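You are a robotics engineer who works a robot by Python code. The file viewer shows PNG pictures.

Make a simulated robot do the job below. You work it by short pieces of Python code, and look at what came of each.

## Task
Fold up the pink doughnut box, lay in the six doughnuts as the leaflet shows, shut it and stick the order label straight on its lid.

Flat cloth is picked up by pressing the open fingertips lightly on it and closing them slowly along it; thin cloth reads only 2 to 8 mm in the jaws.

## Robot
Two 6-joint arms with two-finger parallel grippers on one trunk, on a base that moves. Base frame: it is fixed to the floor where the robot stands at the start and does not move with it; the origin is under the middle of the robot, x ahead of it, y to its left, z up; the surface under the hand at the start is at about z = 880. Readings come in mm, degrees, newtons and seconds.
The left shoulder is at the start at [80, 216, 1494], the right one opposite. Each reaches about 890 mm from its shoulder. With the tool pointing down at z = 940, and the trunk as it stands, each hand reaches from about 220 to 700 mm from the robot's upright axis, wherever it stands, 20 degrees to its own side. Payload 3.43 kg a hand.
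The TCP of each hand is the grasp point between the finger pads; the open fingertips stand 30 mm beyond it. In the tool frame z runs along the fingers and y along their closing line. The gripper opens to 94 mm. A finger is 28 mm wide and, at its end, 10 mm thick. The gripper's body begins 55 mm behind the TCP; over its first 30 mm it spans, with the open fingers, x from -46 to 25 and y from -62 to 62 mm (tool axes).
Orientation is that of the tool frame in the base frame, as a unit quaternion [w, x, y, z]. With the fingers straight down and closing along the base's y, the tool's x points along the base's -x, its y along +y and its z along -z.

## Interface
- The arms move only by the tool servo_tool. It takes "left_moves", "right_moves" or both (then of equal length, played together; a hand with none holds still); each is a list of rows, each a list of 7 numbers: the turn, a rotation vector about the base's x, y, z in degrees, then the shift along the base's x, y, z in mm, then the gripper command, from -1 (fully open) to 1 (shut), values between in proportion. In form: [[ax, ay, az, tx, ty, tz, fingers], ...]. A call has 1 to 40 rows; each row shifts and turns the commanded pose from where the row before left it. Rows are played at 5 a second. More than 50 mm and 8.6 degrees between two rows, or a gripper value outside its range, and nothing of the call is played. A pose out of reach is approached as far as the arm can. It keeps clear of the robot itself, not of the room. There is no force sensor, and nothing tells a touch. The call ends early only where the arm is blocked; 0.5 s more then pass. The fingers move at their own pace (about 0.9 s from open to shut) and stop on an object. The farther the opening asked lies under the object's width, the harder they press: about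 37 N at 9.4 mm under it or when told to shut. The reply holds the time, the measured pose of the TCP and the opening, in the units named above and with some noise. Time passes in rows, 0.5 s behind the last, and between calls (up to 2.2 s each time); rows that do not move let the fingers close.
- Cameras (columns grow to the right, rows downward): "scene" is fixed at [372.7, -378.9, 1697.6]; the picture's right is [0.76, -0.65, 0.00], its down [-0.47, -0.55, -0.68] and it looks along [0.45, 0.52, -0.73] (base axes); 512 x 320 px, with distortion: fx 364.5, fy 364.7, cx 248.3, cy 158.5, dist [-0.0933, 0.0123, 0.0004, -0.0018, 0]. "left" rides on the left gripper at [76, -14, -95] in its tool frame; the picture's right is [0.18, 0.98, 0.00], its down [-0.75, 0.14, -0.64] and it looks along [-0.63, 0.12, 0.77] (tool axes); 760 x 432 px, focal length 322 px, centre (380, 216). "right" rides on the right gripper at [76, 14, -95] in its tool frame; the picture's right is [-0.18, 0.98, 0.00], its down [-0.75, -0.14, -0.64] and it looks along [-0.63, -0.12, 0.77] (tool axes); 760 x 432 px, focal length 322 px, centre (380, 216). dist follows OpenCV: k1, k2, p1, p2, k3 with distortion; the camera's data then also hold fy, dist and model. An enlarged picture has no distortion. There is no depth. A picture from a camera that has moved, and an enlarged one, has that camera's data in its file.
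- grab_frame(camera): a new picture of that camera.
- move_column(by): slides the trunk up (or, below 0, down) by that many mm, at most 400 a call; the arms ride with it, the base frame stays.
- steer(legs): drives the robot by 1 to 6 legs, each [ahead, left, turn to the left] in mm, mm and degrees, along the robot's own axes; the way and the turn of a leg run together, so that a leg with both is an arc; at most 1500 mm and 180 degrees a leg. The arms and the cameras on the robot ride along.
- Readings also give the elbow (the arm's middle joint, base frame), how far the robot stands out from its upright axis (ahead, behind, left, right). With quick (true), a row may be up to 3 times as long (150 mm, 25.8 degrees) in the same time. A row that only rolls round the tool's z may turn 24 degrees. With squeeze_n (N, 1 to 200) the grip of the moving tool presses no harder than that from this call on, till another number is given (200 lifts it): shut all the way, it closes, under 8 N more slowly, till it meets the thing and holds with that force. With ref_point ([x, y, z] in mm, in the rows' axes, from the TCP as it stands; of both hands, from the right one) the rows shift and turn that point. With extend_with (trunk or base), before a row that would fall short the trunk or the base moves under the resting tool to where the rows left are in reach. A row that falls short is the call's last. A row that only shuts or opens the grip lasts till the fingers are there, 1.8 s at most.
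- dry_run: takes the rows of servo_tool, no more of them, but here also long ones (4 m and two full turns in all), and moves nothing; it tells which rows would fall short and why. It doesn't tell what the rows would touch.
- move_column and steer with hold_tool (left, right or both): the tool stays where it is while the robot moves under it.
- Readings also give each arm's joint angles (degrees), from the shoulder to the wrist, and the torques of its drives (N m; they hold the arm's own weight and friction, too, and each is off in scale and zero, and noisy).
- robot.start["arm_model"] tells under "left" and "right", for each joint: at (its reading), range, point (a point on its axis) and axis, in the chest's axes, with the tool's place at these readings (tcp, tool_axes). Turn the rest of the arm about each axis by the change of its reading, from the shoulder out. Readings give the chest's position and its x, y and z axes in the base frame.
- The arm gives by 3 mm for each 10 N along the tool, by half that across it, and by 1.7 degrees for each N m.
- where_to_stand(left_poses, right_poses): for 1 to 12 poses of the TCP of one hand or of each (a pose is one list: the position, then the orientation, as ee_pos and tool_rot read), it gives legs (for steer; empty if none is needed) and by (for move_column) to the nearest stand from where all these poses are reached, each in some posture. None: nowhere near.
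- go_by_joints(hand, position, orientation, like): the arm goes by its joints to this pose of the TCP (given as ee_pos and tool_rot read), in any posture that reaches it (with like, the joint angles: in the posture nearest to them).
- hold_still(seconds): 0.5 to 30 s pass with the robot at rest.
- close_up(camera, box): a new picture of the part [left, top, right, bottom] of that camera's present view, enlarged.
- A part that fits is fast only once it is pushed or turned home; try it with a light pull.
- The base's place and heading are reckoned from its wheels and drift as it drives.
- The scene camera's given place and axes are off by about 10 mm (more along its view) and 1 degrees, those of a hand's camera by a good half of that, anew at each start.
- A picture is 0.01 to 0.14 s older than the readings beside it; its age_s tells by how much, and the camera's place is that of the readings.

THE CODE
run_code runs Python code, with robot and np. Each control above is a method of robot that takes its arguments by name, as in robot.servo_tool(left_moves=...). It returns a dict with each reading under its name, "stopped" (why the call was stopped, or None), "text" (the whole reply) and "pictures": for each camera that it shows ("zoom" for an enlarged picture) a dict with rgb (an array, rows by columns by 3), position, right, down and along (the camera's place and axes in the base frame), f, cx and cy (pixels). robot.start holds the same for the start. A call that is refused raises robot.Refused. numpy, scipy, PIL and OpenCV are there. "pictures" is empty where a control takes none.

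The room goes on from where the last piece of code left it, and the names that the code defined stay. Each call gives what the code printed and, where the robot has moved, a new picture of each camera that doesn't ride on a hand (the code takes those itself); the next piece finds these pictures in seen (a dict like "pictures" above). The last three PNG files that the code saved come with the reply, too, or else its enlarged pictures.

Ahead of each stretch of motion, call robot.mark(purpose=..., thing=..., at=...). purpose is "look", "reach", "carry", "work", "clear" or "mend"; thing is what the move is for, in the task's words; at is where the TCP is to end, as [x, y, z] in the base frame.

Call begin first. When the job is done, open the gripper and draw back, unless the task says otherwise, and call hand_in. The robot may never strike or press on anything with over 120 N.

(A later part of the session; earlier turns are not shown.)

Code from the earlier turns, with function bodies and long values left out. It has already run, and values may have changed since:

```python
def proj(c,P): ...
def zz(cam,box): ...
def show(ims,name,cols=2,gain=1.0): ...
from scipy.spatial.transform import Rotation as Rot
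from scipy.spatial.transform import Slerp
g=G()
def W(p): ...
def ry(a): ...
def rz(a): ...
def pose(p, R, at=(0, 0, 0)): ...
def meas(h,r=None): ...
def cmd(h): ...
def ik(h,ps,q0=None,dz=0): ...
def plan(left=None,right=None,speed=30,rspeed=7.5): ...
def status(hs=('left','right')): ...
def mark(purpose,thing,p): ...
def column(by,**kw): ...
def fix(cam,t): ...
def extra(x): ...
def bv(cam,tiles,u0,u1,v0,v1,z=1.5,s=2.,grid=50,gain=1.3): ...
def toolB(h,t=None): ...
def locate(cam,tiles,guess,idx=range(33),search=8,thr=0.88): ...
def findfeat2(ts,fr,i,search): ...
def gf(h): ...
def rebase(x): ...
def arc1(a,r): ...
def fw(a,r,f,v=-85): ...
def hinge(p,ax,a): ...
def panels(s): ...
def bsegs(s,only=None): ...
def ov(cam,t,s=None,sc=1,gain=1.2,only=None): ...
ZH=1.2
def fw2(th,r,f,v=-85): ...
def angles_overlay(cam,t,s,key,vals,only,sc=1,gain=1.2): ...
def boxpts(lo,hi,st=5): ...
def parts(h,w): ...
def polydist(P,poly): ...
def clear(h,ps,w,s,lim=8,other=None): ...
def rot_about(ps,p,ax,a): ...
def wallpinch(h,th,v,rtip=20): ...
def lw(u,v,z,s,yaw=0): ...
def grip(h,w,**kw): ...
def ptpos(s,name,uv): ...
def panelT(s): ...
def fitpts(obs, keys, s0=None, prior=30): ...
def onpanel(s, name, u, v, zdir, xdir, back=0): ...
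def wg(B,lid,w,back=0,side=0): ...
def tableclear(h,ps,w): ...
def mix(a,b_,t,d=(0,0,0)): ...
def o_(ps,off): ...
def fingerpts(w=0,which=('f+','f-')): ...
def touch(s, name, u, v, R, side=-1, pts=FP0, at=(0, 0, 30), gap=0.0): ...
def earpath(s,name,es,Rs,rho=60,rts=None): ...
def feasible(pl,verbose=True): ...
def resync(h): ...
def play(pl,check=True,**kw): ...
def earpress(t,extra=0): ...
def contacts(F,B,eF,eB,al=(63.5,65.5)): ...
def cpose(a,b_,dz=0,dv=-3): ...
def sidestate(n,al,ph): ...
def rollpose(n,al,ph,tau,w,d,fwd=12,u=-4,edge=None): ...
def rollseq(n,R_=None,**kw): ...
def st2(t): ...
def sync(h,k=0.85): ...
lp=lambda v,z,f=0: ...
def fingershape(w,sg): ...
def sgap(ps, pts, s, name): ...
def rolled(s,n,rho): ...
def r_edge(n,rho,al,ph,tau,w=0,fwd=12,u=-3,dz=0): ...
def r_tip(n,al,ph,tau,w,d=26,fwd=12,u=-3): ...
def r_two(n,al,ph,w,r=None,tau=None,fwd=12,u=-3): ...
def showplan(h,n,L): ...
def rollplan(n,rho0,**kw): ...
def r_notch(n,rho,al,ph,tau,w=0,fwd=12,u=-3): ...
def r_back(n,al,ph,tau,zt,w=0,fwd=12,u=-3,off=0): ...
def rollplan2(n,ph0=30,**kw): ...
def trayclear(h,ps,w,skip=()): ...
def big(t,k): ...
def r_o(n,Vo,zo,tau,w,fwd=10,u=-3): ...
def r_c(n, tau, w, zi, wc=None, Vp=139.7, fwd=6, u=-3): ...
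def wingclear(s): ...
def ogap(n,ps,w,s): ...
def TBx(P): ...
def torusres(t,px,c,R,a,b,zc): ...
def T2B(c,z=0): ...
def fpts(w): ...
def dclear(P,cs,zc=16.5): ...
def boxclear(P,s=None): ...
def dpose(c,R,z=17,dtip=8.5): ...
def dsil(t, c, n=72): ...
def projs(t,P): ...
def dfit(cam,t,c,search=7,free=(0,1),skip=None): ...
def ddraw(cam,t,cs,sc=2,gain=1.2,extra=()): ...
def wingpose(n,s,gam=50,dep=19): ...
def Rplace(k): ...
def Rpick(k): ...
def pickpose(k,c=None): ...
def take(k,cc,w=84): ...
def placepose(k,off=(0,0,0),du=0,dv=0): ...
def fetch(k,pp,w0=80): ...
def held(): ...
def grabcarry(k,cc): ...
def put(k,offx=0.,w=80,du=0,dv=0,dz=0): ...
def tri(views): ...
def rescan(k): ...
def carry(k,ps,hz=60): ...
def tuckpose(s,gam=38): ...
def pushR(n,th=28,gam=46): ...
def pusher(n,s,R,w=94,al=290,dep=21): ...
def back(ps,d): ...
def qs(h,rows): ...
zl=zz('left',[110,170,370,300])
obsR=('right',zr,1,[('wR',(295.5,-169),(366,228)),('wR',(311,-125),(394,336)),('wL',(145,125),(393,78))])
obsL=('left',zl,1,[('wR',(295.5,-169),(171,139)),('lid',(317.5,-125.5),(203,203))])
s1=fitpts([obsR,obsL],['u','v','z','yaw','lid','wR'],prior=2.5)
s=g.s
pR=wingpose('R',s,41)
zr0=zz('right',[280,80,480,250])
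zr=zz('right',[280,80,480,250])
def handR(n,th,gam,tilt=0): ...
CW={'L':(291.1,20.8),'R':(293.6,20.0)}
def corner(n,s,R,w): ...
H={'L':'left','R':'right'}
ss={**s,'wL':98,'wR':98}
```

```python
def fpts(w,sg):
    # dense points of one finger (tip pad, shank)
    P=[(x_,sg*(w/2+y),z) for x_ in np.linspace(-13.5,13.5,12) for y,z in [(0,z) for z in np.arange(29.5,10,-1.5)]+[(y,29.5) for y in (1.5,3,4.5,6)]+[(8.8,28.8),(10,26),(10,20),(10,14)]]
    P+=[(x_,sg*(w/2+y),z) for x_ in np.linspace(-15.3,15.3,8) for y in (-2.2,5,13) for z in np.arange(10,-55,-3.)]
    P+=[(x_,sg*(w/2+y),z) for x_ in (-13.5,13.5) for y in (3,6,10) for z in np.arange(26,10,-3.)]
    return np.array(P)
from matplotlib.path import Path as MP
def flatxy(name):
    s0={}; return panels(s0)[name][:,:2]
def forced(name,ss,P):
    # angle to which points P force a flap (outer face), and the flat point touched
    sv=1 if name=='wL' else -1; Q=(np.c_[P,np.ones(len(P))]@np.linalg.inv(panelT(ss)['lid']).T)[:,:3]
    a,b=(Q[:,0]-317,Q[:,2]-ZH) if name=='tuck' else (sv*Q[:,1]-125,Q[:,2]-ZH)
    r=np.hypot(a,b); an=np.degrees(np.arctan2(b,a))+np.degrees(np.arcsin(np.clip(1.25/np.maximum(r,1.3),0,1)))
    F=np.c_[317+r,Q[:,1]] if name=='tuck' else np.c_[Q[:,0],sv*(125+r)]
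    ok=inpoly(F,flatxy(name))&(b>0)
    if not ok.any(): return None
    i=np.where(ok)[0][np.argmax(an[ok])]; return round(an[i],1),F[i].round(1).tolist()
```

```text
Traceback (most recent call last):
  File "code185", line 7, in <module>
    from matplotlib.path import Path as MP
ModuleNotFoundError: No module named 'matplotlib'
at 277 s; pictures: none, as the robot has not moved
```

```python
def inpoly(F,poly):
    x,y=F[:,0][:,None],F[:,1][:,None]; a=poly; b=np.roll(poly,-1,0)
    c=((a[:,1]>y)!=(b[:,1]>y))&(x<(b[:,0]-a[:,0])*(y-a[:,1])/(b[:,1]-a[:,1]+1e-12)+a[:,0])
    return c.sum(1)%2==1
def flatxy(name): return panels({})[name][:,:2]
def forced(name,ss,P):
    sv=1 if name=='wL' else -1; Q=(np.c_[P,np.ones(len(P))]@np.linalg.inv(panelT(ss)['lid']).T)[:,:3]
    a,b=(Q[:,0]-317,Q[:,2]-ZH) if name=='tuck' else (sv*Q[:,1]-125,Q[:,2]-ZH)
    r=np.hypot(a,b); an=np.degrees(np.arctan2(b,a))+np.degrees(np.arcsin(np.clip(1.25/np.maximum(r,1.3),0,1)))
    F=np.c_[317+r,Q[:,1]] if name=='tuck' else np.c_[Q[:,0],sv*(125+r)]
    ok=inpoly(F,flatxy(name))&(b>0)
    if not ok.any(): return None
    i=np.where(ok)[0][np.argmax(an[ok])]; return round(float(an[i]),1),F[i].round(1).tolist()
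def FP(n,ps,w,outer):
    sv=1 if n=='L' else -1; return fpts(w,sv if outer else -sv)@ps[1].T+ps[0]
def slerpR(A,B,t): return Slerp([0,1],Rot.from_matrix([A,B]))(t).as_matrix()
def report(n,ss,ps,w,q,dz,tuckfree=True):
    q,e=ik(H[n],ps,q,dz); pn=panels(ss); Pi=FP(n,ps,w,False); Po=FP(n,ps,w,True)
    d=lambda P,ks: min(polydist(P,pn[k]).min() for k in ks)
    walls=['F','s'+n,'t'+n,'i'+n]
    print(n,'lid %.0f w %.0f'%(ss['lid'],w),'q',q[4:].round().astype(int).tolist(),'e%.0f'%e,'| wing',forced('w'+n,ss,Po),'| in~wing %.0f in~lid %.0f'%(d(Pi,['w'+n]),d(Pi,['lid'])),
      ('in~tuck %.0f'%d(Pi,['tuck']) if tuckfree else 'tuck %s'%(forced('tuck',ss,Pi),)),'| walls o %.0f i %.0f'%(d(Po,walls),d(Pi,walls)),[x for x in clear(H[n],ps,w,ss,15) if x[:2] not in('f+','f-')])
    return q
def seqB(n,s,N=9,w1=32):
    ss={**s,'wL':98,'wR':98}; R0=wingpose(n,ss,{'L':47,'R':41}[n])[1]; R1=handR(n,38,50,0)
    return [(ss,corner(n,ss,slerpR(R0,R1,t),w),w) for t,w in zip(np.linspace(0,1,N+1)[1:],np.linspace(2,w1,N+1)[1:])]
def seqC(n,s,N=14,lid1=76.5):
    out=[]
    for t in np.linspace(0,1,N+1)[1:]:
        ss={**s,'wL':98,'wR':98,'lid':s['lid']+(lid1-s['lid'])*t}; w=32+(84-32)*min(1,t*N/10)
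        R=slerpR(handR(n,38,50,0),handR(n,33,63,17),t**2)
        out.append((ss,corner(n,ss,R,w),w))
    return out
for n in 'LR':
    q=None
    for ss,ps,w in seqB(n,s)+seqC(n,s): q=report(n,ss,ps,w,q,75)
    for w in (70,60,55,50,45,40,35,32,29):
        q=report(n,ss,corner(n,ss,ps[1],w),w,q,75,False)
    for be in (15,13,11,10):
        s2={**ss,'lid':94.5-be}; q=report(n,s2,corner(n,s2,handR(n,33,63,be-1),31),31,q,75,False)
```

```text
4 w 37 q [37, -97, -60] e0 | wing (98.0, [291.1, 145.8]) | in~wing 15 in~lid 49 in~tuck 39 | walls o 130 i 130 []
L lid 9 w 42 q [37, -98, -60] e0 | wing (98.0, [291.1, 145.8]) | in~wing 20 in~lid 53 in~tuck 36 | walls o 127 i 128 []
L lid 15 w 48 q [37, -99, -60] e0 | wing (98.0, [291.1, 145.8]) | in~wing 25 in~lid 57 in~tuck 33 | walls o 124 i 125 []
L lid 20 w 53 q [37, -100, -60] e0 | wing (98.0, [291.1, 145.8]) | in~wing 31 in~lid 59 in~tuck 29 | walls o 119 i 121 []
L lid 26 w 58 q [36, -101, -60] e0 | wing (98.0, [291.1, 145.8]) | in~wing 36 in~lid 60 in~tuck 26 | walls o 112 i 117 []
L lid 32 w 63 q [36, -102, -60] e0 | wing (98.0, [291.1, 145.8]) | in~wing 42 in~lid 61 in~tuck 22 | walls o 105 i 111 []
L lid 37 w 68 q [35, -103, -61] e0 | wing (98.0, [291.1, 145.8]) | in~wing 48 in~lid 61 in~tuck 18 | walls o 97 i 103 []
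L lid 43 w 74 q [34, -104, -61] e0 | wing (98.0, [291.1, 145.8]) | in~wing 54 in~lid 61 in~tuck 16 | walls o 87 i 94 []
L lid 48 w 79 q [32, -105, -61] e0 | wing (98.0, [291.1, 145.8]) | in~wing 61 in~lid 61 in~tuck 14 | walls o 77 i 86 []
L lid 54 w 84 q [31, -106, -61] e0 | wing (98.0, [291.1, 145.8]) | in~wing 68 in~lid 61 in~tuck 14 | walls o 66 i 81 []
L lid 60 w 84 q [29, -107, -62] e0 | wing (98.0, [291.1, 145.8]) | in~wing 71 in~lid 57 in~tuck 12 | walls o 54 i 74 []
L lid 65 w 84 q [27, -108, -62] e0 | wing (98.0, [291.1, 145.8]) | in~wing 70 in~lid 53 in~tuck 9 | walls o 42 i 68 []
L lid 71 w 84 q [25, -109, -62] e0 | wing (98.0, [291.1, 145.8]) | in~wing 68 in~lid 49 in~tuck 12 | walls o 30 i 62 []
L lid 76 w 84 q [23, -110, -62] e0 | wing (98.0, [291.1, 145.8]) | in~wing 65 in~lid 45 in~tuck 18 | walls o 18 i 54 []
L lid 76 w 70 q [23, -110, -62] e0 | wing (98.0, [291.1, 145.8]) | in~wing 51 in~lid 34 tuck (36.9, [364.4, 94.4]) | walls o 18 i 46 []
L lid 76 w 60 q [23, -110, -63] e0 | wing (98.0, [291.1, 145.8]) | in~wing 41 in~lid 25 tuck (43.9, [362.7, 105.3]) | walls o 18 i 40 []
L lid 76 w 55 q [22, -110, -63] e0 | wing (98.0, [291.1, 145.8]) | in~wing 36 in~lid 21 tuck (49.3, [346.6, 93.4]) | walls o 18 i 37 []
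L lid 76 w 50 q [22, -110, -63] e0 | wing (98.0, [291.1, 145.8]) | in~wing 31 in~lid 17 tuck (56.0, [343.8, 96.1]) | walls o 18 i 34 []
L lid 76 w 45 q [22, -109, -63] e0 | wing (98.0, [291.1, 145.8]) | in~wing 26 in~lid 13 tuck (64.0, [341.5, 98.8]) | walls o 18 i 31 []
L lid 76 w 40 q [22, -109, -63] e0 | wing (98.0, [291.1, 145.8]) | in~wing 21 in~lid 9 tuck (73.5, [339.7, 101.6]) | walls o 18 i 29 []
L lid 76 w 35 q [22, -109, -64] e0 | wing (98.0, [291.1, 145.8]) | in~wing 16 in~lid 5 tuck (84.1, [338.6, 104.3]) | walls o 18 i 27 []
L lid 76 w 32 q [22, -109, -64] e0 | wing (98.0, [291.1, 145.8]) | in~wing 13 in~lid 2 tuck (90.9, [338.3, 105.9]) | walls o 18 i 26 []
L lid 76 w 29 q [22, -109, -64] e0 | wing (98.0, [291.1, 145.8]) | in~wing 10 in~lid -0 tuck (97.9, [320.2, 114.8]) | walls o 18 i 24 []
L lid 80 w 31 q [23, -105, -66] e0 | wing (98.0, [291.1, 145.8]) | in~wing 12 in~lid 2 tuck (93.1, [338.2, 106.5]) | walls o 10 i 16 []
L lid 82 w 31 q [23, -103, -67] e0 | wing (98.0, [291.1, 145.8]) | in~wing 12 in~lid 2 tuck (93.1, [338.2, 106.5]) | walls o 5 i 9 []
L lid 84 w 31 q [23, -100, -68] e0 | wing (98.0, [291.1, 145.8]) | in~wing 12 in~lid 2 tuck (93.1, [338.2, 106.5]) | walls o -0 i 3 []
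L lid 84 w 31 q [24, -99, -69] e0 | wing (98.0, [291.1, 145.8]) | in~wing 12 in~lid 2 tuck (93.1, [338.2, 106.5]) | walls o -1 i 1 []
R lid -2 w 5 q [-23, -80, 31] e0 | wing (98.0, [293.6, -145.0]) | in~wing -0 in~lid 19 in~tuck 27 | walls o 132 i 133 []
R lid -2 w 9 q [-18, -78, 23] e0 | wing (98.0, [293.6, -145.0]) | in~wing 0 in~lid 20 in~tuck 28 | walls o 132 i 133 []
R lid -2 w 12 q [-12, -77, 15] e0 | wing (98.0, [293.6, -145.0]) | in~wing 1 in~lid 21 in~tuck 29 | walls o 133 i 133 []
R lid -2 w 15 q [-5, -76, 6] e0 | wing (98.0, [293.6, -145.0]) | in~wing 1 in~lid 24 in~tuck 29 | walls o 133 i 133 []
R lid -2 w 19 q [1, -76, -3] e0 | wing (98.0, [293.6, -145.0]) | in~wing 2 in~lid 27 in~tuck 31 | walls o 133 i 133 []
R lid -2 w 22 q [7, -77, -11] e0 | wing (98.0, [293.6, -145.0]) | in~wing 3 in~lid 30 in~tuck 32 | walls o 133 i 133 []
R lid -2 w 25 q [14, -79, -19] e0 | wing (98.0, [293.6, -145.0]) | in~wing 5 in~lid 34 in~tuck 34 | walls o 133 i 133 []
R lid -2 w 29 q [19, -82, -27] e0 | wing (98.0, [293.6, -145.0]) | in~wing 6 in~lid 39 in~tuck 36 | walls o 133 i 133 []
R lid -2 w 32 q [24, -85, -35] e0 | wing (98.0, [293.6, -145.0]) | in~wing 8 in~lid 44 in~tuck 38 | walls o 133 i 133 []
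R lid 4 w 37 q [24, -85, -34] e0 | wing (98.0, [293.6, -145.0]) | in~wing 14 in~lid 48 in~tuck 37 | walls o 132 i 133 []
R lid 9 w 42 q [23, -85, -33] e0 | wing (98.0, [293.6, -145.0]) | in~wing 20 in~lid 52 in~tuck 34 | walls o 130 i 131 []
R lid 15 w 48 q [23, -86, -32] e0 | wing (98.0, [293.6, -145.0]) | in~wing 25 in~lid 56 in~tuck 31 | walls o 126 i 128 []
R lid 20 w 53 q [22, -86, -31] e0 | wing (98.0, [293.6, -145.0]) | in~wing 31 in~lid 59 in~tuck 28 | walls o 121 i 124 []
R lid 26 w 58 q [22, -86, -30] e0 | wing (98.0, [293.6, -145.0]) | in~wing 36 in~lid 60 in~tuck 24 | walls o 115 i 119 []
R lid 32 w 63 q [21, -87, -30] e0 | wing (98.0, [293.6, -145.0]) | in~wing 42 in~lid 61 in~tuck 21 | walls o 108 i 114 []
R lid 37 w 68 q [21, -88, -29] e0 | wing (98.0, [293.6, -145.0]) | in~wing 49 in~lid 61 in~tuck 18 | walls o 99 i 106 []
R lid 43 w 74 q [21, -88, -28] e0 | wing (98.0, [293.6, -145.0]) | in~wing 55 in~lid 62 in~tuck 16 | walls o 90 i 97 []
R lid 48 w 79 q [21, -89, -28] e0 | wing (98.0, [293.6, -145.0]) | in~wing 63 in~lid 62 in~tuck 15 | walls o 79 i 89 []
R lid 54 w 84 q [20, -90, -27] e0 | wing (98.0, [293.6, -145.0]) | in~wing 70 in~lid 62 in~tuck 16 | walls o 68 i 83 []
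R lid 60 w 84 q [21, -92, -27] e0 | wing (98.0, [293.6, -145.0]) | in~wing 72 in~lid 59 in~tuck 13 | walls o 56 i 77 []
R lid 65 w 84 q [21, -94, -27] e0 | wing (98.0, [293.6, -145.0]) | in~wing 72 in~lid 55 in~tuck 11 | walls o 44 i 71 []
R lid 71 w 84 q [21, -95, -27] e0 | wing (98.0, [293.6, -145.0]) | in~wing 70 in~lid 51 in~tuck 14 | walls o 31 i 65 []
R lid 76 w 84 q [21, -97, -27] e0 | wing (98.0, [293.6, -145.0]) | in~wing 67 in~lid 48 in~tuck 20 | walls o 19 i 56 []
R lid 76 w 70 q [21, -97, -28] e0 | wing (98.0, [293.6, -145.0]) | in~wing 53 in~lid 36 tuck (34.1, [364.4, -92.7]) | walls o 19 i 48 []
R lid 76 w 60 q [22, -97, -29] e0 | wing (98.0, [293.6, -145.0]) | in~wing 43 in~lid 28 tuck (40.9, [362.4, -103.6]) | walls o 19 i 42 []
R lid 76 w 55 q [22, -97, -29] e0 | wing (98.0, [293.6, -145.0]) | in~wing 38 in~lid 24 tuck (44.8, [347.8, -93.5]) | walls o 19 i 39 []
R lid 76 w 50 q [22, -97, -29] e0 | wing (98.0, [293.6, -145.0]) | in~wing 33 in~lid 19 tuck (50.8, [344.8, -96.2]) | walls o 19 i 36 []
R lid 76 w 45 q [22, -97, -30] e0 | wing (98.0, [293.6, -145.0]) | in~wing 28 in~lid 15 tuck (58.1, [342.1, -98.9]) | walls o 19 i 34 []
R lid 76 w 40 q [22, -97, -30] e0 | wing (98.0, [293.6, -145.0]) | in~wing 23 in~lid 11 tuck (66.9, [339.9, -101.7]) | walls o 19 i 31 []
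R lid 76 w 35 q [22, -97, -30] e0 | wing (98.0, [293.6, -145.0]) | in~wing 18 in~lid 7 tuck (77.2, [338.3, -104.4]) | walls o 19 i 29 []
R lid 76 w 32 q [22, -97, -31] e0 | wing (98.0, [293.6, -145.0]) | in~wing 15 in~lid 5 tuck (83.9, [337.7, -106.0]) | walls o 19 i 27 []
R lid 76 w 29 q [22, -97, -31] e0 | wing (98.0, [293.6, -145.0]) | in~wing 12 in~lid 2 tuck (90.9, [337.4, -107.7]) | walls o 19 i 26 []
R lid 80 w 31 q [21, -93, -32] e0 | wing (98.0, [293.6, -145.0]) | in~wing 14 in~lid 4 tuck (86.2, [337.6, -106.6]) | walls o 11 i 17 []
R lid 82 w 31 q [20, -90, -33] e0 | wing (98.0, [293.6, -145.0]) | in~wing 14 in~lid 4 tuck (86.2, [337.6, -106.6]) | walls o 6 i 11 []
R lid 84 w 31 q [19, -87, -33] e0 | wing (98.0, [293.6, -145.0]) | in~wing 14 in~lid 4 tuck (86.2, [337.6, -106.6]) | walls o 1 i 6 []
R lid 84 w 31 q [19, -86, -34] e0 | wing (98.0, [293.6, -145.0]) | in~wing 14 in~lid 4 tuck (86.2, [337.6, -106.6]) | walls o -1 i 3 []
at 277 s; pictures: none, as the robot has not moved
```

```python
m0={h:meas(h) for h in ('left','right')}; c0={h:g.cmd[h] for h in g.cmd}
mark('work','wings of the doughnut box',cmd('right')[0])
column(75,hold_tool='both')
for h in m0: print(h,(meas(h)[0]-m0[h][0]).round(1),Rot.from_matrix(meas(h)[1]@m0[h][1].T).as_rotvec(degrees=True).round(1))
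status()
t=zz('scene',[135,20,295,175]); tl=gf('left'); tr_=gf('right')
show([ov('scene',t)],'a.png',1); show([ov('left',tl),ov('right',tr_)],'b.png',1,1.0)
```

```text
column 71.39999999999986 None
left [-0.4  0.1 -0.1] [-0.1 -0.2 -0. ]
right [-0.3 -0.   0. ] [ 0.3 -0.1  0.2]
left tcp [ 78.8 162.8 217.6] err [0. 0. 0.] rot err [0. 0. 0.] w 1.7 q [13, 22, 0, 89, 37, -97, -57]
right tcp [ 109.3 -175.3  213.3] err [0. 0. 0.] rot err [0. 0. 0.] w 1.8 q [7, 27, 0, 76, 50, -102, -74]
at 279 s; pictures: scene, a.png, b.png
```

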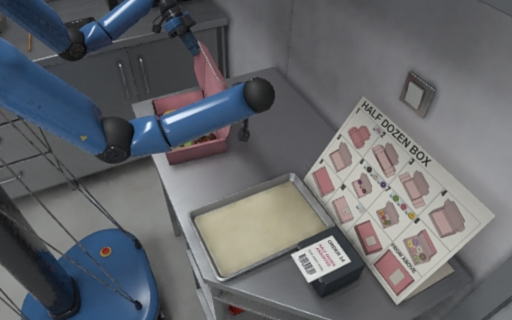

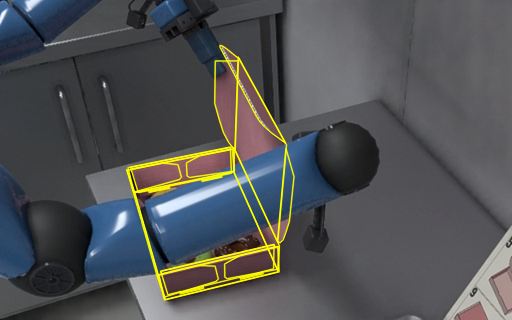

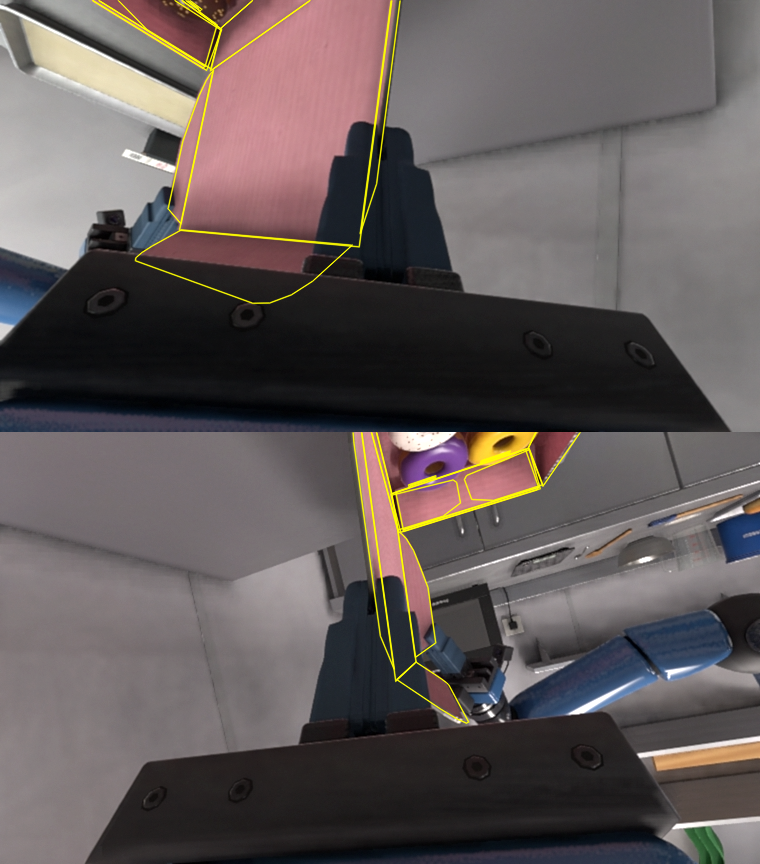

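```python
def carry(ps,name,s0,s1):
    T=panelT(s1)[name]@np.linalg.inv(panelT(s0)[name]); return (T[:3,:3]@ps[0]+T[:3,3],T[:3,:3]@ps[1])
s=g.s; N=13; pl={}
for n in 'LR':
    c=cmd(H[n]); pl[H[n]]=[(carry(c,'w'+n,s,{**s,'w'+n:a}),0) for a in np.linspace(s['w'+n],98,N+1)[1:]]
feasible(pl)
mark('work','wings of the doughnut box',pl['right'][-1][0][0])
play(pl); status(); g.s.update(wL=98,wR=98)
t=zz('scene',[135,20,295,175]); tl=gf('left'); tr_=gf('right')
show([ov('scene',t)],'a.png',1); show([ov('left',tl),ov('right',tr_)],'b.png',1,1.0)
```

```text
left 13 rows; ik err 0.0 margin 20 min [ -8   9   0  92  -7 -95 -52] max [ 12  20   0 109  35 -82   8]
right 13 rows; ik err 0.0 margin 17 min [-28   3   0  83 -29 -98 -67] max [  7  23   0 114  49 -74  38]
left tcp [ 60.  119.3 220.5] err [-2.2  1.5  1. ] rot err [-0.  -0.2  0. ] w 1.7 q [-8, 9, 0, 110, -7, -83, 8]
right tcp [  61.9 -115.3  219.6] err [-0.2  2.2  0.9] rot err [ 0.  -0.2  0.2] w 1.8 q [-28, 9, 0, 107, -29, -83, 38]
at 282 s; pictures: scene, a.png, b.png
```

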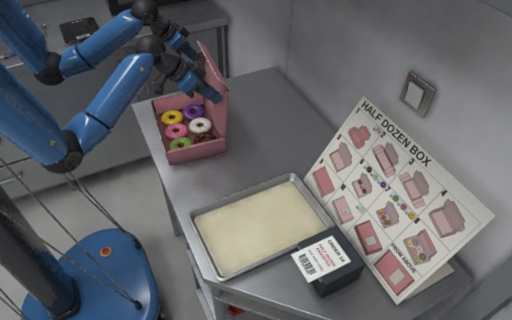

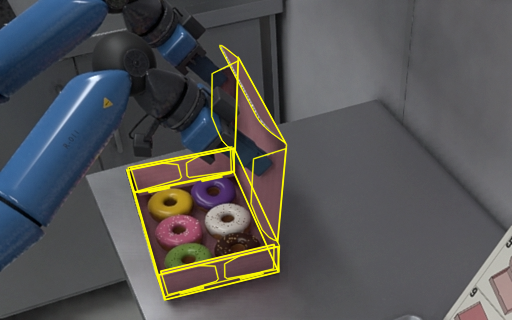

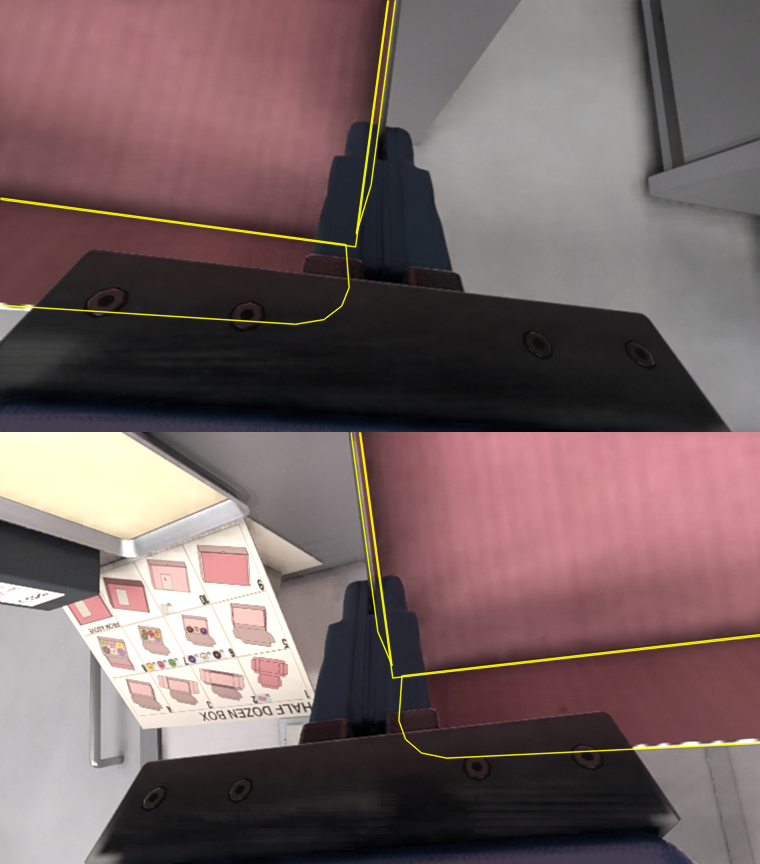

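```python
s=g.s; OFF={}
for n in 'LR':
    sv=1 if n=='L' else -1; c=cmd(H[n]); m=meas(H[n]); at=np.array([-13.5,sv*1.0,29.5])
    Ti=np.linalg.inv(panelT(s)['w'+n]); pc=c[0]+c[1]@at; pm=m[0]+m[1]@at
    fc=(Ti@np.r_[pc,1])[:3]; fm=(Ti@np.r_[pm,1])[:3]; print(n,fc.round(1),fm.round(1))
    CW[n]=(fm[0],abs(fm[1])-125); OFF[n]=pc-(panelT(s)['w'+n]@[CW[n][0],sv*(125+CW[n][1]),ZH-1.25,1])[:3]
print(CW,OFF)
def cp(n,ss,R,w):
    p=corner(n,ss,R,w); return (p[0]+OFF[n],p[1])
def lead(rows,first):
    return [(first,rows[0][1])]+[(rows[i][0],rows[min(i+1,len(rows)-1)][1]) for i in range(len(rows))]
N=10; pl={}
for n in 'LR':
    c=cmd(H[n]); R1=handR(n,38,52,0)
    rows=[(cp(n,s,slerpR(c[1],R1,t),w),w) for t,w in zip(np.linspace(0,1,N+1)[1:],np.linspace(2,44,N+1)[1:])]
    q=None
    for ps,w in rows[::3]: q=report(n,s,(ps[0]-OFF[n],ps[1]),w,q,0)
    pl[H[n]]=lead(rows,c)
feasible(pl)
mark('work','wings of the doughnut box',pl['right'][-1][0][0])
play(pl); status()
t=zz('scene',[135,20,295,175]); tl=gf('left'); tr_=gf('right')
show([ov('scene',t)],'a.png',1); show([ov('left',tl),ov('right',tr_)],'b.png',1,1.0)
```

```text
L [290.7 145.3  -0. ] [291.6 147.3  -1.8]
R [ 293.2 -144.2    0.7] [ 294.2 -144.8    2.9]
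{'L': (np.float64(291.57067574147186), np.float64(22.334252010966452)), 'R': (np.float64(294.20409885622644), np.float64(19.782412928916386))} {'L': array([ 1.94,  0.24, -1.1 ]), 'R': array([ 0.59,  0.68, -1.06])}
L lid -2 w 6 q [-2, -82, 1] e0 | wing (98.0, [291.6, 147.4]) | in~wing 1 in~lid 21 in~tuck 25 | walls o 133 i 133 []
L lid -2 w 19 q [13, -84, -20] e0 | wing (98.0, [291.6, 147.4]) | in~wing 6 in~lid 26 in~tuck 30 | walls o 132 i 134 []
L lid -2 w 31 q [26, -89, -40] e0 | wing (98.0, [291.6, 147.4]) | in~wing 14 in~lid 38 in~tuck 37 | walls o 132 i 134 []
L lid -2 w 44 q [35, -97, -58] e0 | wing (98.0, [291.6, 147.4]) | in~wing 22 in~lid 56 in~tuck 47 | walls o 132 i 133 []
R lid -2 w 6 q [-24, -81, 31] e0 | wing (98.0, [294.2, -144.8]) | in~wing -0 in~lid 18 in~tuck 27 | walls o 133 i 133 []
R lid -2 w 19 q [-8, -78, 9] e0 | wing (98.0, [294.2, -144.8]) | in~wing 5 in~lid 24 in~tuck 29 | walls o 133 i 134 []
R lid -2 w 31 q [8, -80, -13] e0 | wing (98.0, [294.2, -144.8]) | in~wing 12 in~lid 36 in~tuck 35 | walls o 134 i 135 []
R lid -2 w 44 q [23, -87, -33] e0 | wing (98.0, [294.2, -144.8]) | in~wing 20 in~lid 53 in~tuck 44 | walls o 134 i 135 []
left 11 rows; ik err 0.0 margin 18 min [ -8   9   0  97  -7 -97 -58] max [ 10  17   0 109  35 -82   8]
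right 11 rows; ik err 0.0 margin 28 min [-28   6   0 107 -29 -87 -33] max [ -7   9   0 113  22 -78  38]
left tcp [ 54.3 134.6 220.6] err [-0.7  2.1  1.8] rot err [-0.2 -0.2  0.6] w 44.0 q [10, 17, 0, 98, 36, -97, -58]
right tcp [  56.4 -133.7  222.3] err [-0.1 -1.7  1.2] rot err [-0.  -0.  -0.3] w 44.6 q [-7, 9, 0, 110, 22, -87, -32]
at 285 s; pictures: scene, a.png, b.png
```

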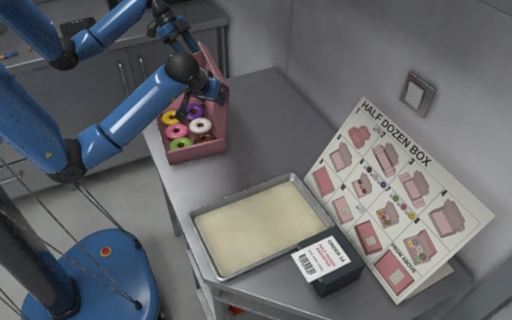

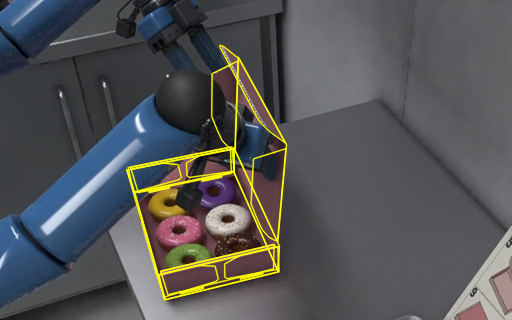

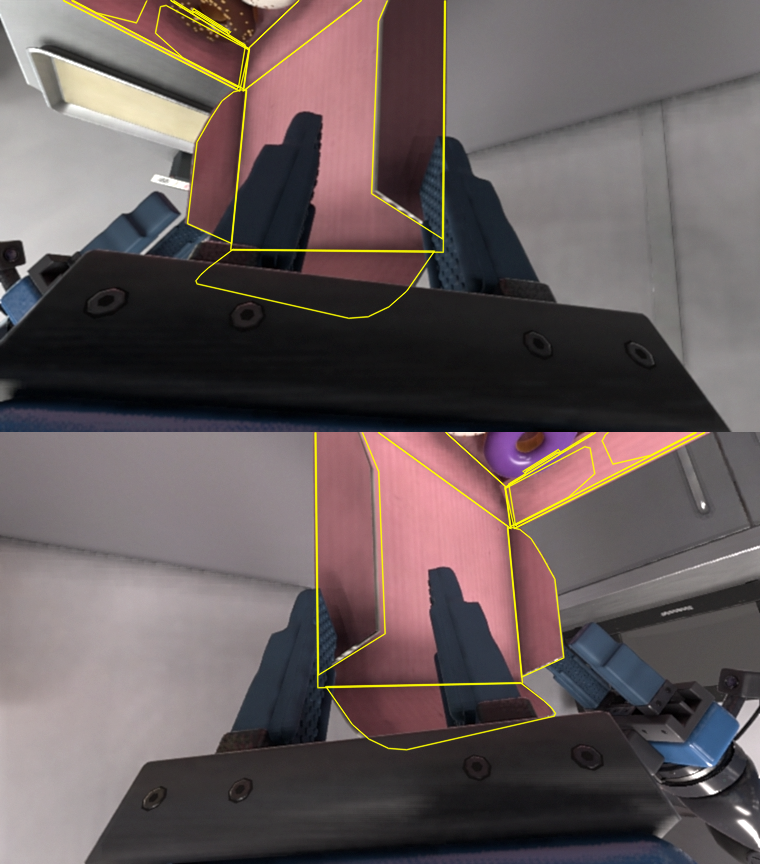

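```python
zl=zz('left',[170,70,490,270]); zr=zz('right',[280,80,600,280])
show([ov('left',zl,sc=2)],'a.png',1); show([ov('right',zr,sc=2)],'b.png',1,1.0)
```

```text
at 285 s; pictures: a.png, b.png
```

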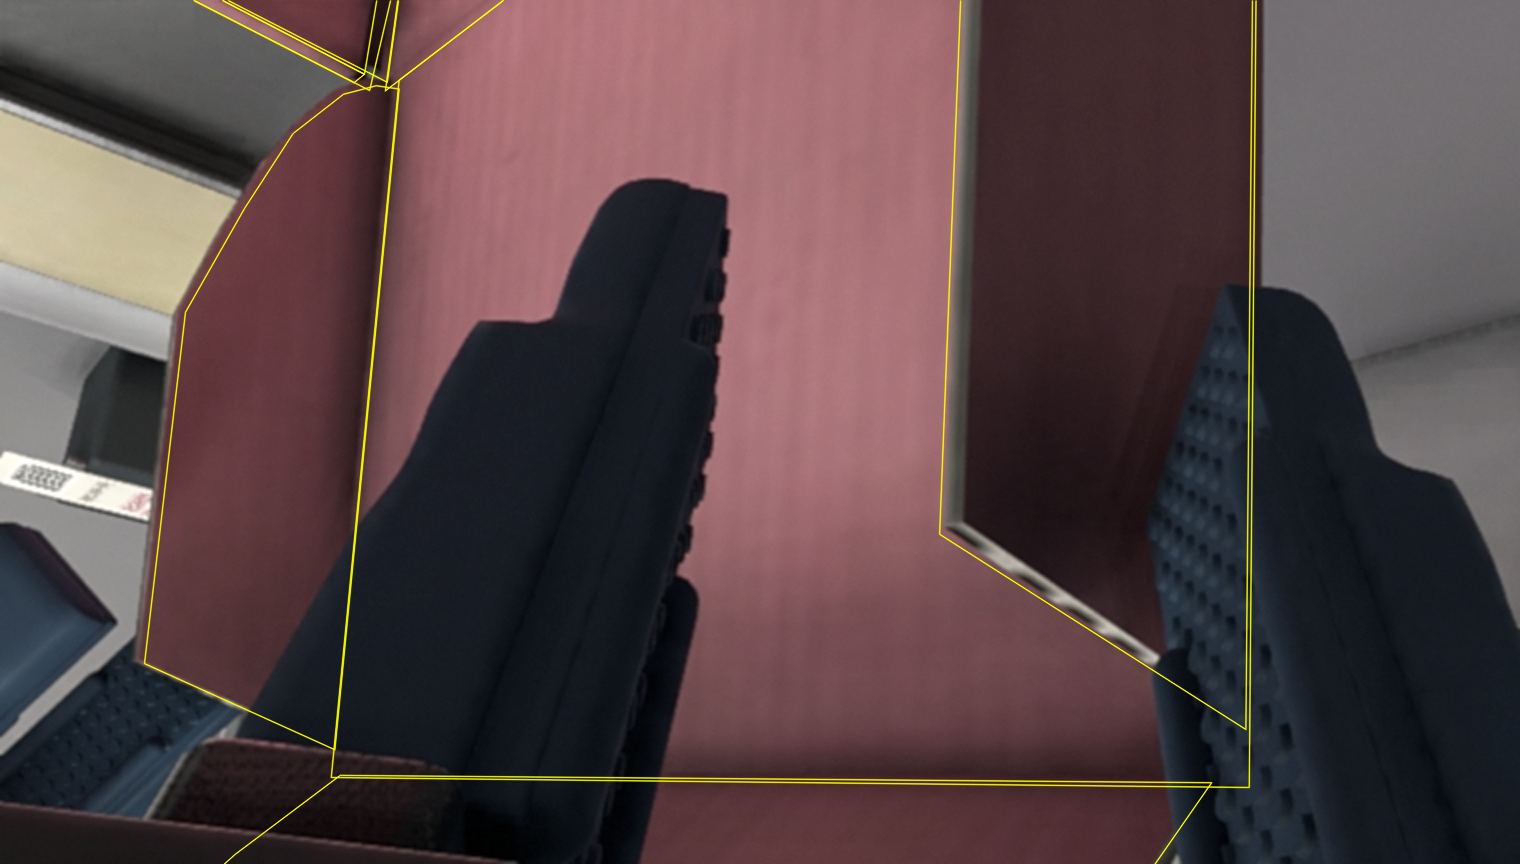

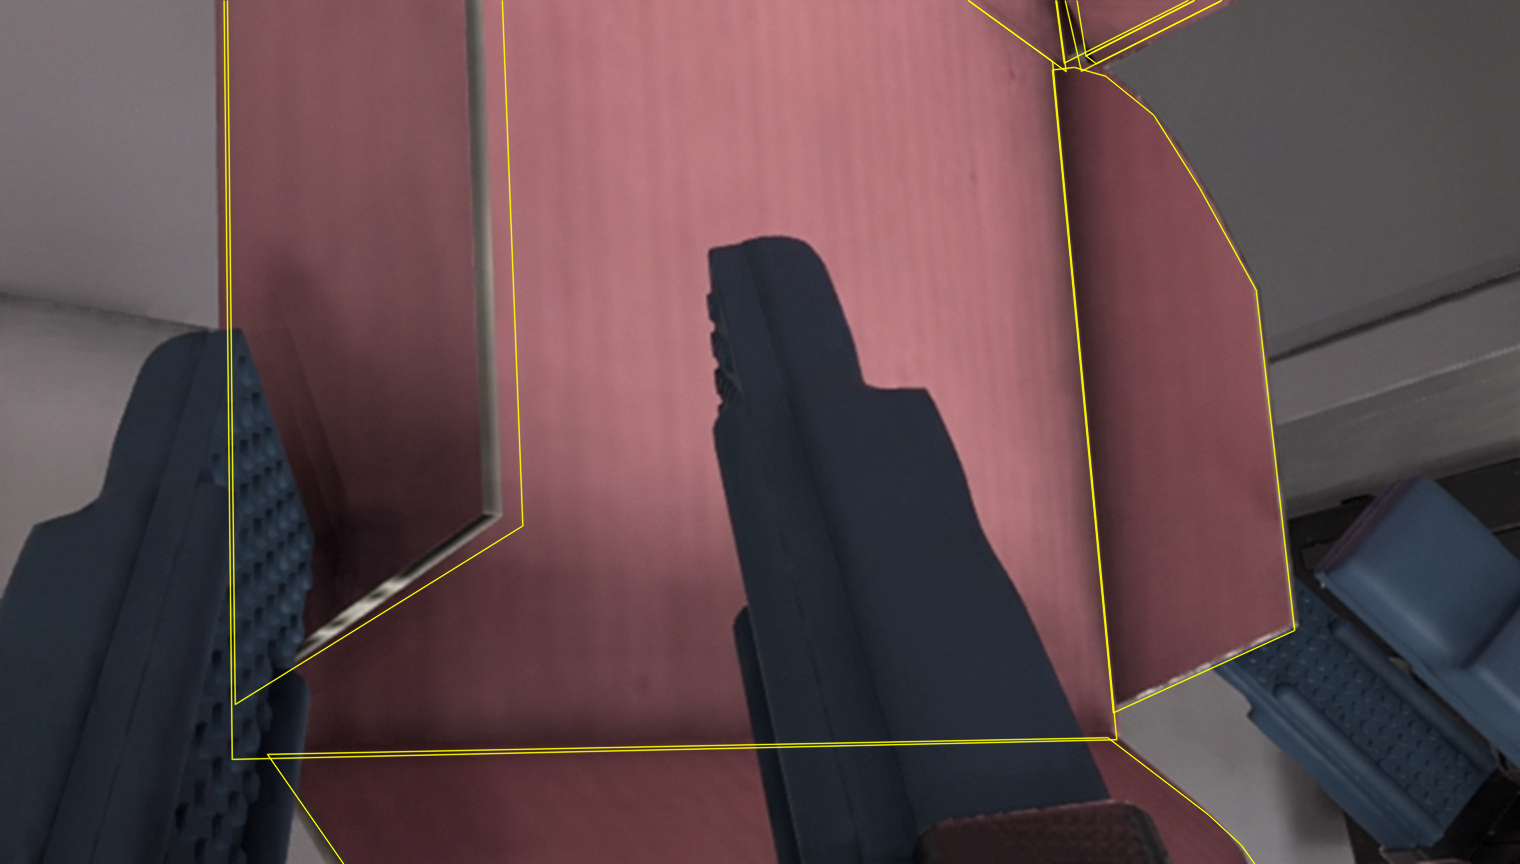

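```python
obsL=('left',zl,2,[('wL',(295.5,169),(955,524)),('wR',(295.5,-169),(140,660)),('wR',(145,-125),(392,88)),('wR',(218,-169),(177,310))])
obsR=('right',zr,2,[('wR',(295.5,-169),(492,514)),('wL',(295.5,169),(1296,628)),('wL',(145,125),(1056,68)),('wL',(218,169),(1258,288))])
s1=fitpts([obsL,obsR],['u','v','z','yaw','lid','wL','wR'],prior=5)
def contact(n,ss,t=None,outer=True):
    sv=1 if n=='L' else -1; h=H[n]; m=meas(h); w=g.r[h+'_gripper_width']
    p=m[0]+m[1]@np.array([-13.5,(sv if outer else -sv)*w/2,29.5]); name='w'+n if outer else 'tuck'
    return (np.linalg.inv(panelT(ss)[name])@np.r_[p,1])[:3].round(1)
for n in 'LR': print(n,contact(n,s1))
def pxof(cam,t,p,sc=2): return (proj(fix(cam,t),W(p))*sc).round()
for n,t in (('L',zl),('R',zr)):
    sv=1 if n=='L' else -1; m=meas(H[n]); w=g.r[H[n]+'_gripper_width']
    print(n,[pxof(H[n],t,m[0]+m[1]@np.array([x_,sv*w/2,30])) for x_ in (-14,14)])
show([ov('left',zl,s1),ov('right',zr,s1)],'a.png',1)
```

```text
{'u': -0.95, 'v': -0.63, 'z': -0.88, 'yaw': -0.06, 'lid': -2.47, 'wL': 95.3, 'wR': 94.18} res [-0.3  0.3 -0.2  0.3  0.6 -0.8 -0.   0.5  0.5  0.2 -0.2  0.  -0.6 -0.9  0.4  0.1]
L [293.4 146.3  -2.3]
R [ 295.3 -144.3    0.6]
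L [array([1141.,  538.]), array([1220.,  292.])]
R [array([331., 545.]), array([257., 327.])]
at 285 s; pictures: a.png
```

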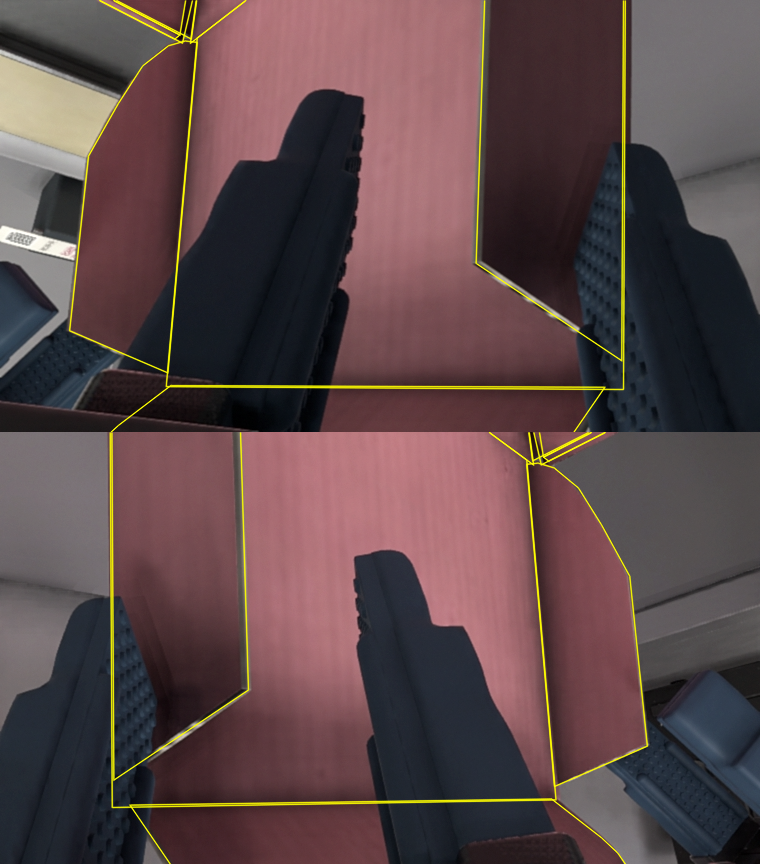

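```python
rebase([-0.9,-0.6,0]); g.s.update(lid=-2.5,wL=95.3,wR=94.2); s=g.s
def setcontacts(ss):
    for n in 'LR':
        sv=1 if n=='L' else -1; c=cmd(H[n]); f=contact(n,ss); CW[n]=(float(f[0]),abs(float(f[1]))-125)
        OFF[n]=c[0]-corner(n,ss,c[1],g.w[H[n]])[0]
    print(CW,{k:v.round(1) for k,v in OFF.items()})
setcontacts(s)
N=16; SW={}
for n in 'LR':
    c=cmd(H[n]); R1=handR(n,37,62,16); rows=[]; q=None
    for k,t in enumerate(np.linspace(0,1,N+1)[1:]):
        ss={**s,'lid':s['lid']+(76.5-s['lid'])*t}; w=min(88,44+4.4*(k+1)); ps=cp(n,ss,slerpR(c[1],R1,t**1.7),w); rows.append((ps,w,ss['lid']))
        if k%2: q=report(n,ss,(ps[0]-OFF[n],ps[1]),w,q,0)
    SW[n]=rows
K=11
pl={H[n]:lead([(p,w) for p,w,_ in SW[n][:K]],cmd(H[n])) for n in 'LR'}; feasible(pl); print(SW['L'][K-1][2])
```

```text
{'L': (292.6, 21.19999999999999), 'R': (294.3, 19.400000000000006)} {'L': array([ 0.3, -0.3, -2. ]), 'R': array([-0.2,  2.6, -1.1])}
L lid 7 w 53 q [35, -100, -58] e0 | wing (95.3, [292.6, 146.2]) | in~wing 31 in~lid 62 in~tuck 42 | walls o 131 i 132 []
L lid 17 w 62 q [35, -102, -57] e0 | wing (95.3, [292.6, 146.2]) | in~wing 40 in~lid 67 in~tuck 36 | walls o 124 i 128 []
L lid 27 w 70 q [34, -104, -57] e0 | wing (95.3, [292.6, 146.2]) | in~wing 50 in~lid 69 in~tuck 30 | walls o 113 i 120 []
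L lid 37 w 79 q [32, -105, -57] e0 | wing (95.3, [292.6, 146.2]) | in~wing 60 in~lid 69 in~tuck 26 | walls o 99 i 106 []
L lid 47 w 88 q [31, -107, -58] e0 | wing (95.3, [292.6, 146.2]) | in~wing 72 in~lid 69 in~tuck 22 | walls o 82 i 93 []
L lid 57 w 88 q [28, -107, -58] e0 | wing (95.3, [292.6, 146.2]) | in~wing 75 in~lid 62 in~tuck 16 | walls o 62 i 80 []
L lid 67 w 88 q [26, -108, -58] e0 | wing (95.3, [292.6, 146.2]) | in~wing 75 in~lid 55 in~tuck 11 | walls o 40 i 69 []
L lid 76 w 88 q [23, -108, -58] e0 | wing (95.3, [292.6, 146.2]) | in~wing 71 in~lid 48 in~tuck 18 | walls o 18 i 54 []
R lid 7 w 53 q [22, -89, -31] e0 | wing (94.2, [294.3, -144.4]) | in~wing 30 in~lid 60 in~tuck 40 | walls o 132 i 134 []
R lid 17 w 62 q [21, -90, -30] e0 | wing (94.2, [294.3, -144.4]) | in~wing 40 in~lid 65 in~tuck 34 | walls o 126 i 130 []
R lid 27 w 70 q [20, -90, -28] e0 | wing (94.2, [294.3, -144.4]) | in~wing 49 in~lid 68 in~tuck 29 | walls o 116 i 122 []
R lid 37 w 79 q [19, -91, -26] e0 | wing (94.2, [294.3, -144.4]) | in~wing 60 in~lid 68 in~tuck 24 | walls o 101 i 109 []
R lid 47 w 88 q [19, -92, -24] e0 | wing (94.2, [294.3, -144.4]) | in~wing 72 in~lid 69 in~tuck 21 | walls o 84 i 95 []
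R lid 57 w 88 q [19, -93, -23] e0 | wing (94.2, [294.3, -144.4]) | in~wing 76 in~lid 62 in~tuck 16 | walls o 64 i 83 []
R lid 67 w 88 q [19, -94, -23] e0 | wing (94.2, [294.3, -144.4]) | in~wing 76 in~lid 55 in~tuck 13 | walls o 42 i 71 []
R lid 76 w 88 q [19, -95, -23] e0 | wing (94.2, [294.3, -144.4]) | in~wing 72 in~lid 49 in~tuck 20 | walls o 20 i 56 []
left 12 rows; ik err 0.0 margin 8 min [  10    0    0   97   29 -107  -59] max [ 11  17   0 113  35 -97 -58]
right 12 rows; ik err 0.0 margin 23 min [-16  -6   0 110  19 -92 -33] max [ -7   9   0 121  22 -87 -24]
51.8125
at 285 s; pictures: none, as the robot has not moved
```

```python
mark('work','lid of the doughnut box',pl['right'][-1][0][0])
play(pl); status(); g.s['lid']=SW['L'][K-1][2]
t=zz('scene',[135,60,280,175]); tl=gf('left'); tr_=gf('right')
show([ov('scene',t,sc=2)],'a.png',1); show([ov('left',tl),ov('right',tr_)],'b.png',1,1.0)
```

```text
left tcp [-80.8 119.4 165.2] err [-1.5  0.2  1.9] rot err [-0.3 -0.2  0.2] w 87.7 q [11, 0, 0, 113, 30, -107, -58]
right tcp [ -82.  -117.2  167.6] err [-2.2  0.2  0.9] rot err [-0.2 -0.1  0.1] w 88.2 q [-16, -7, 0, 121, 18, -92, -23]
at 288 s; pictures: scene, a.png, b.png
```

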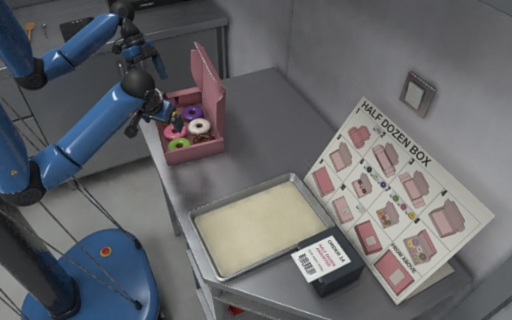

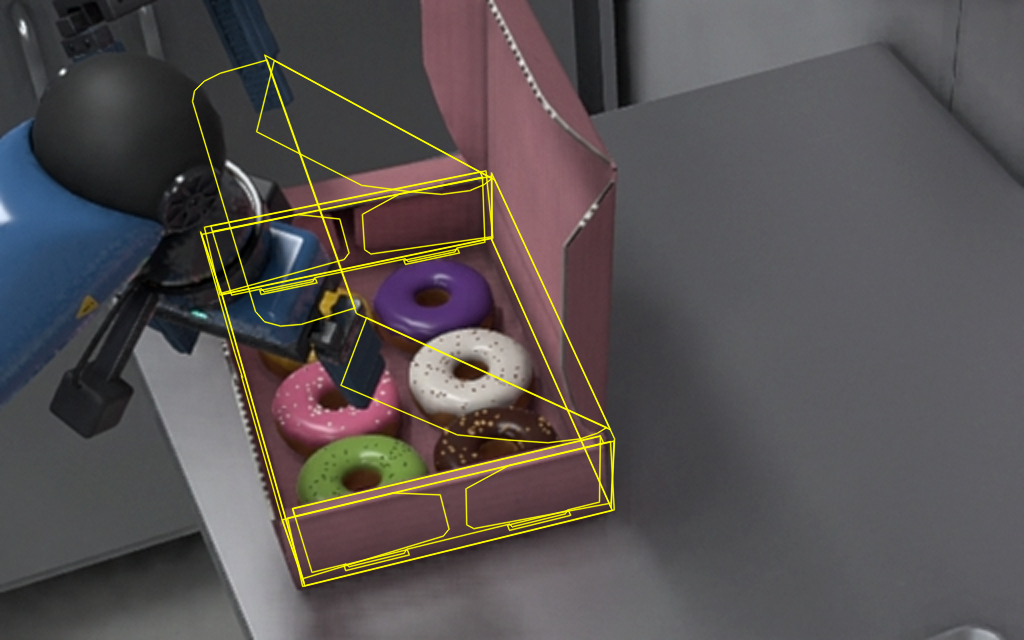

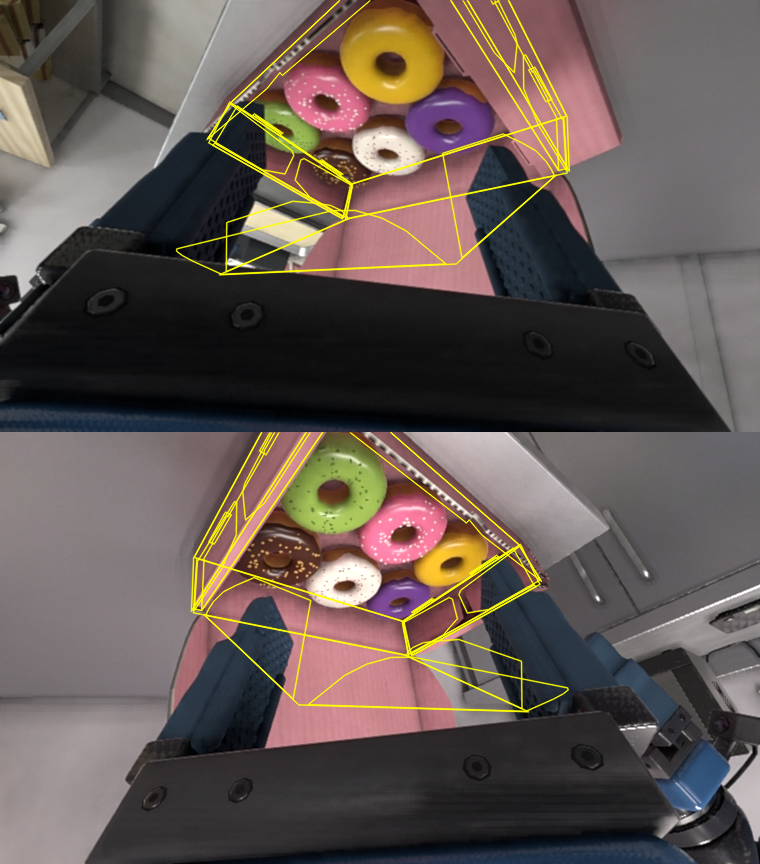

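```python
t=zz('scene',[140,60,250,135]); zl=zz('left',[380,0,640,200]); zr=zz('right',[380,100,560,230]); 
show([big(t,2)],'a.png',1,1.4); show([big(zl,2)],'b.png',1,1.3); show([big(zr,2)],'c.png',1,1.3)
```

```text
at 288 s; pictures: a.png, b.png, c.png
```

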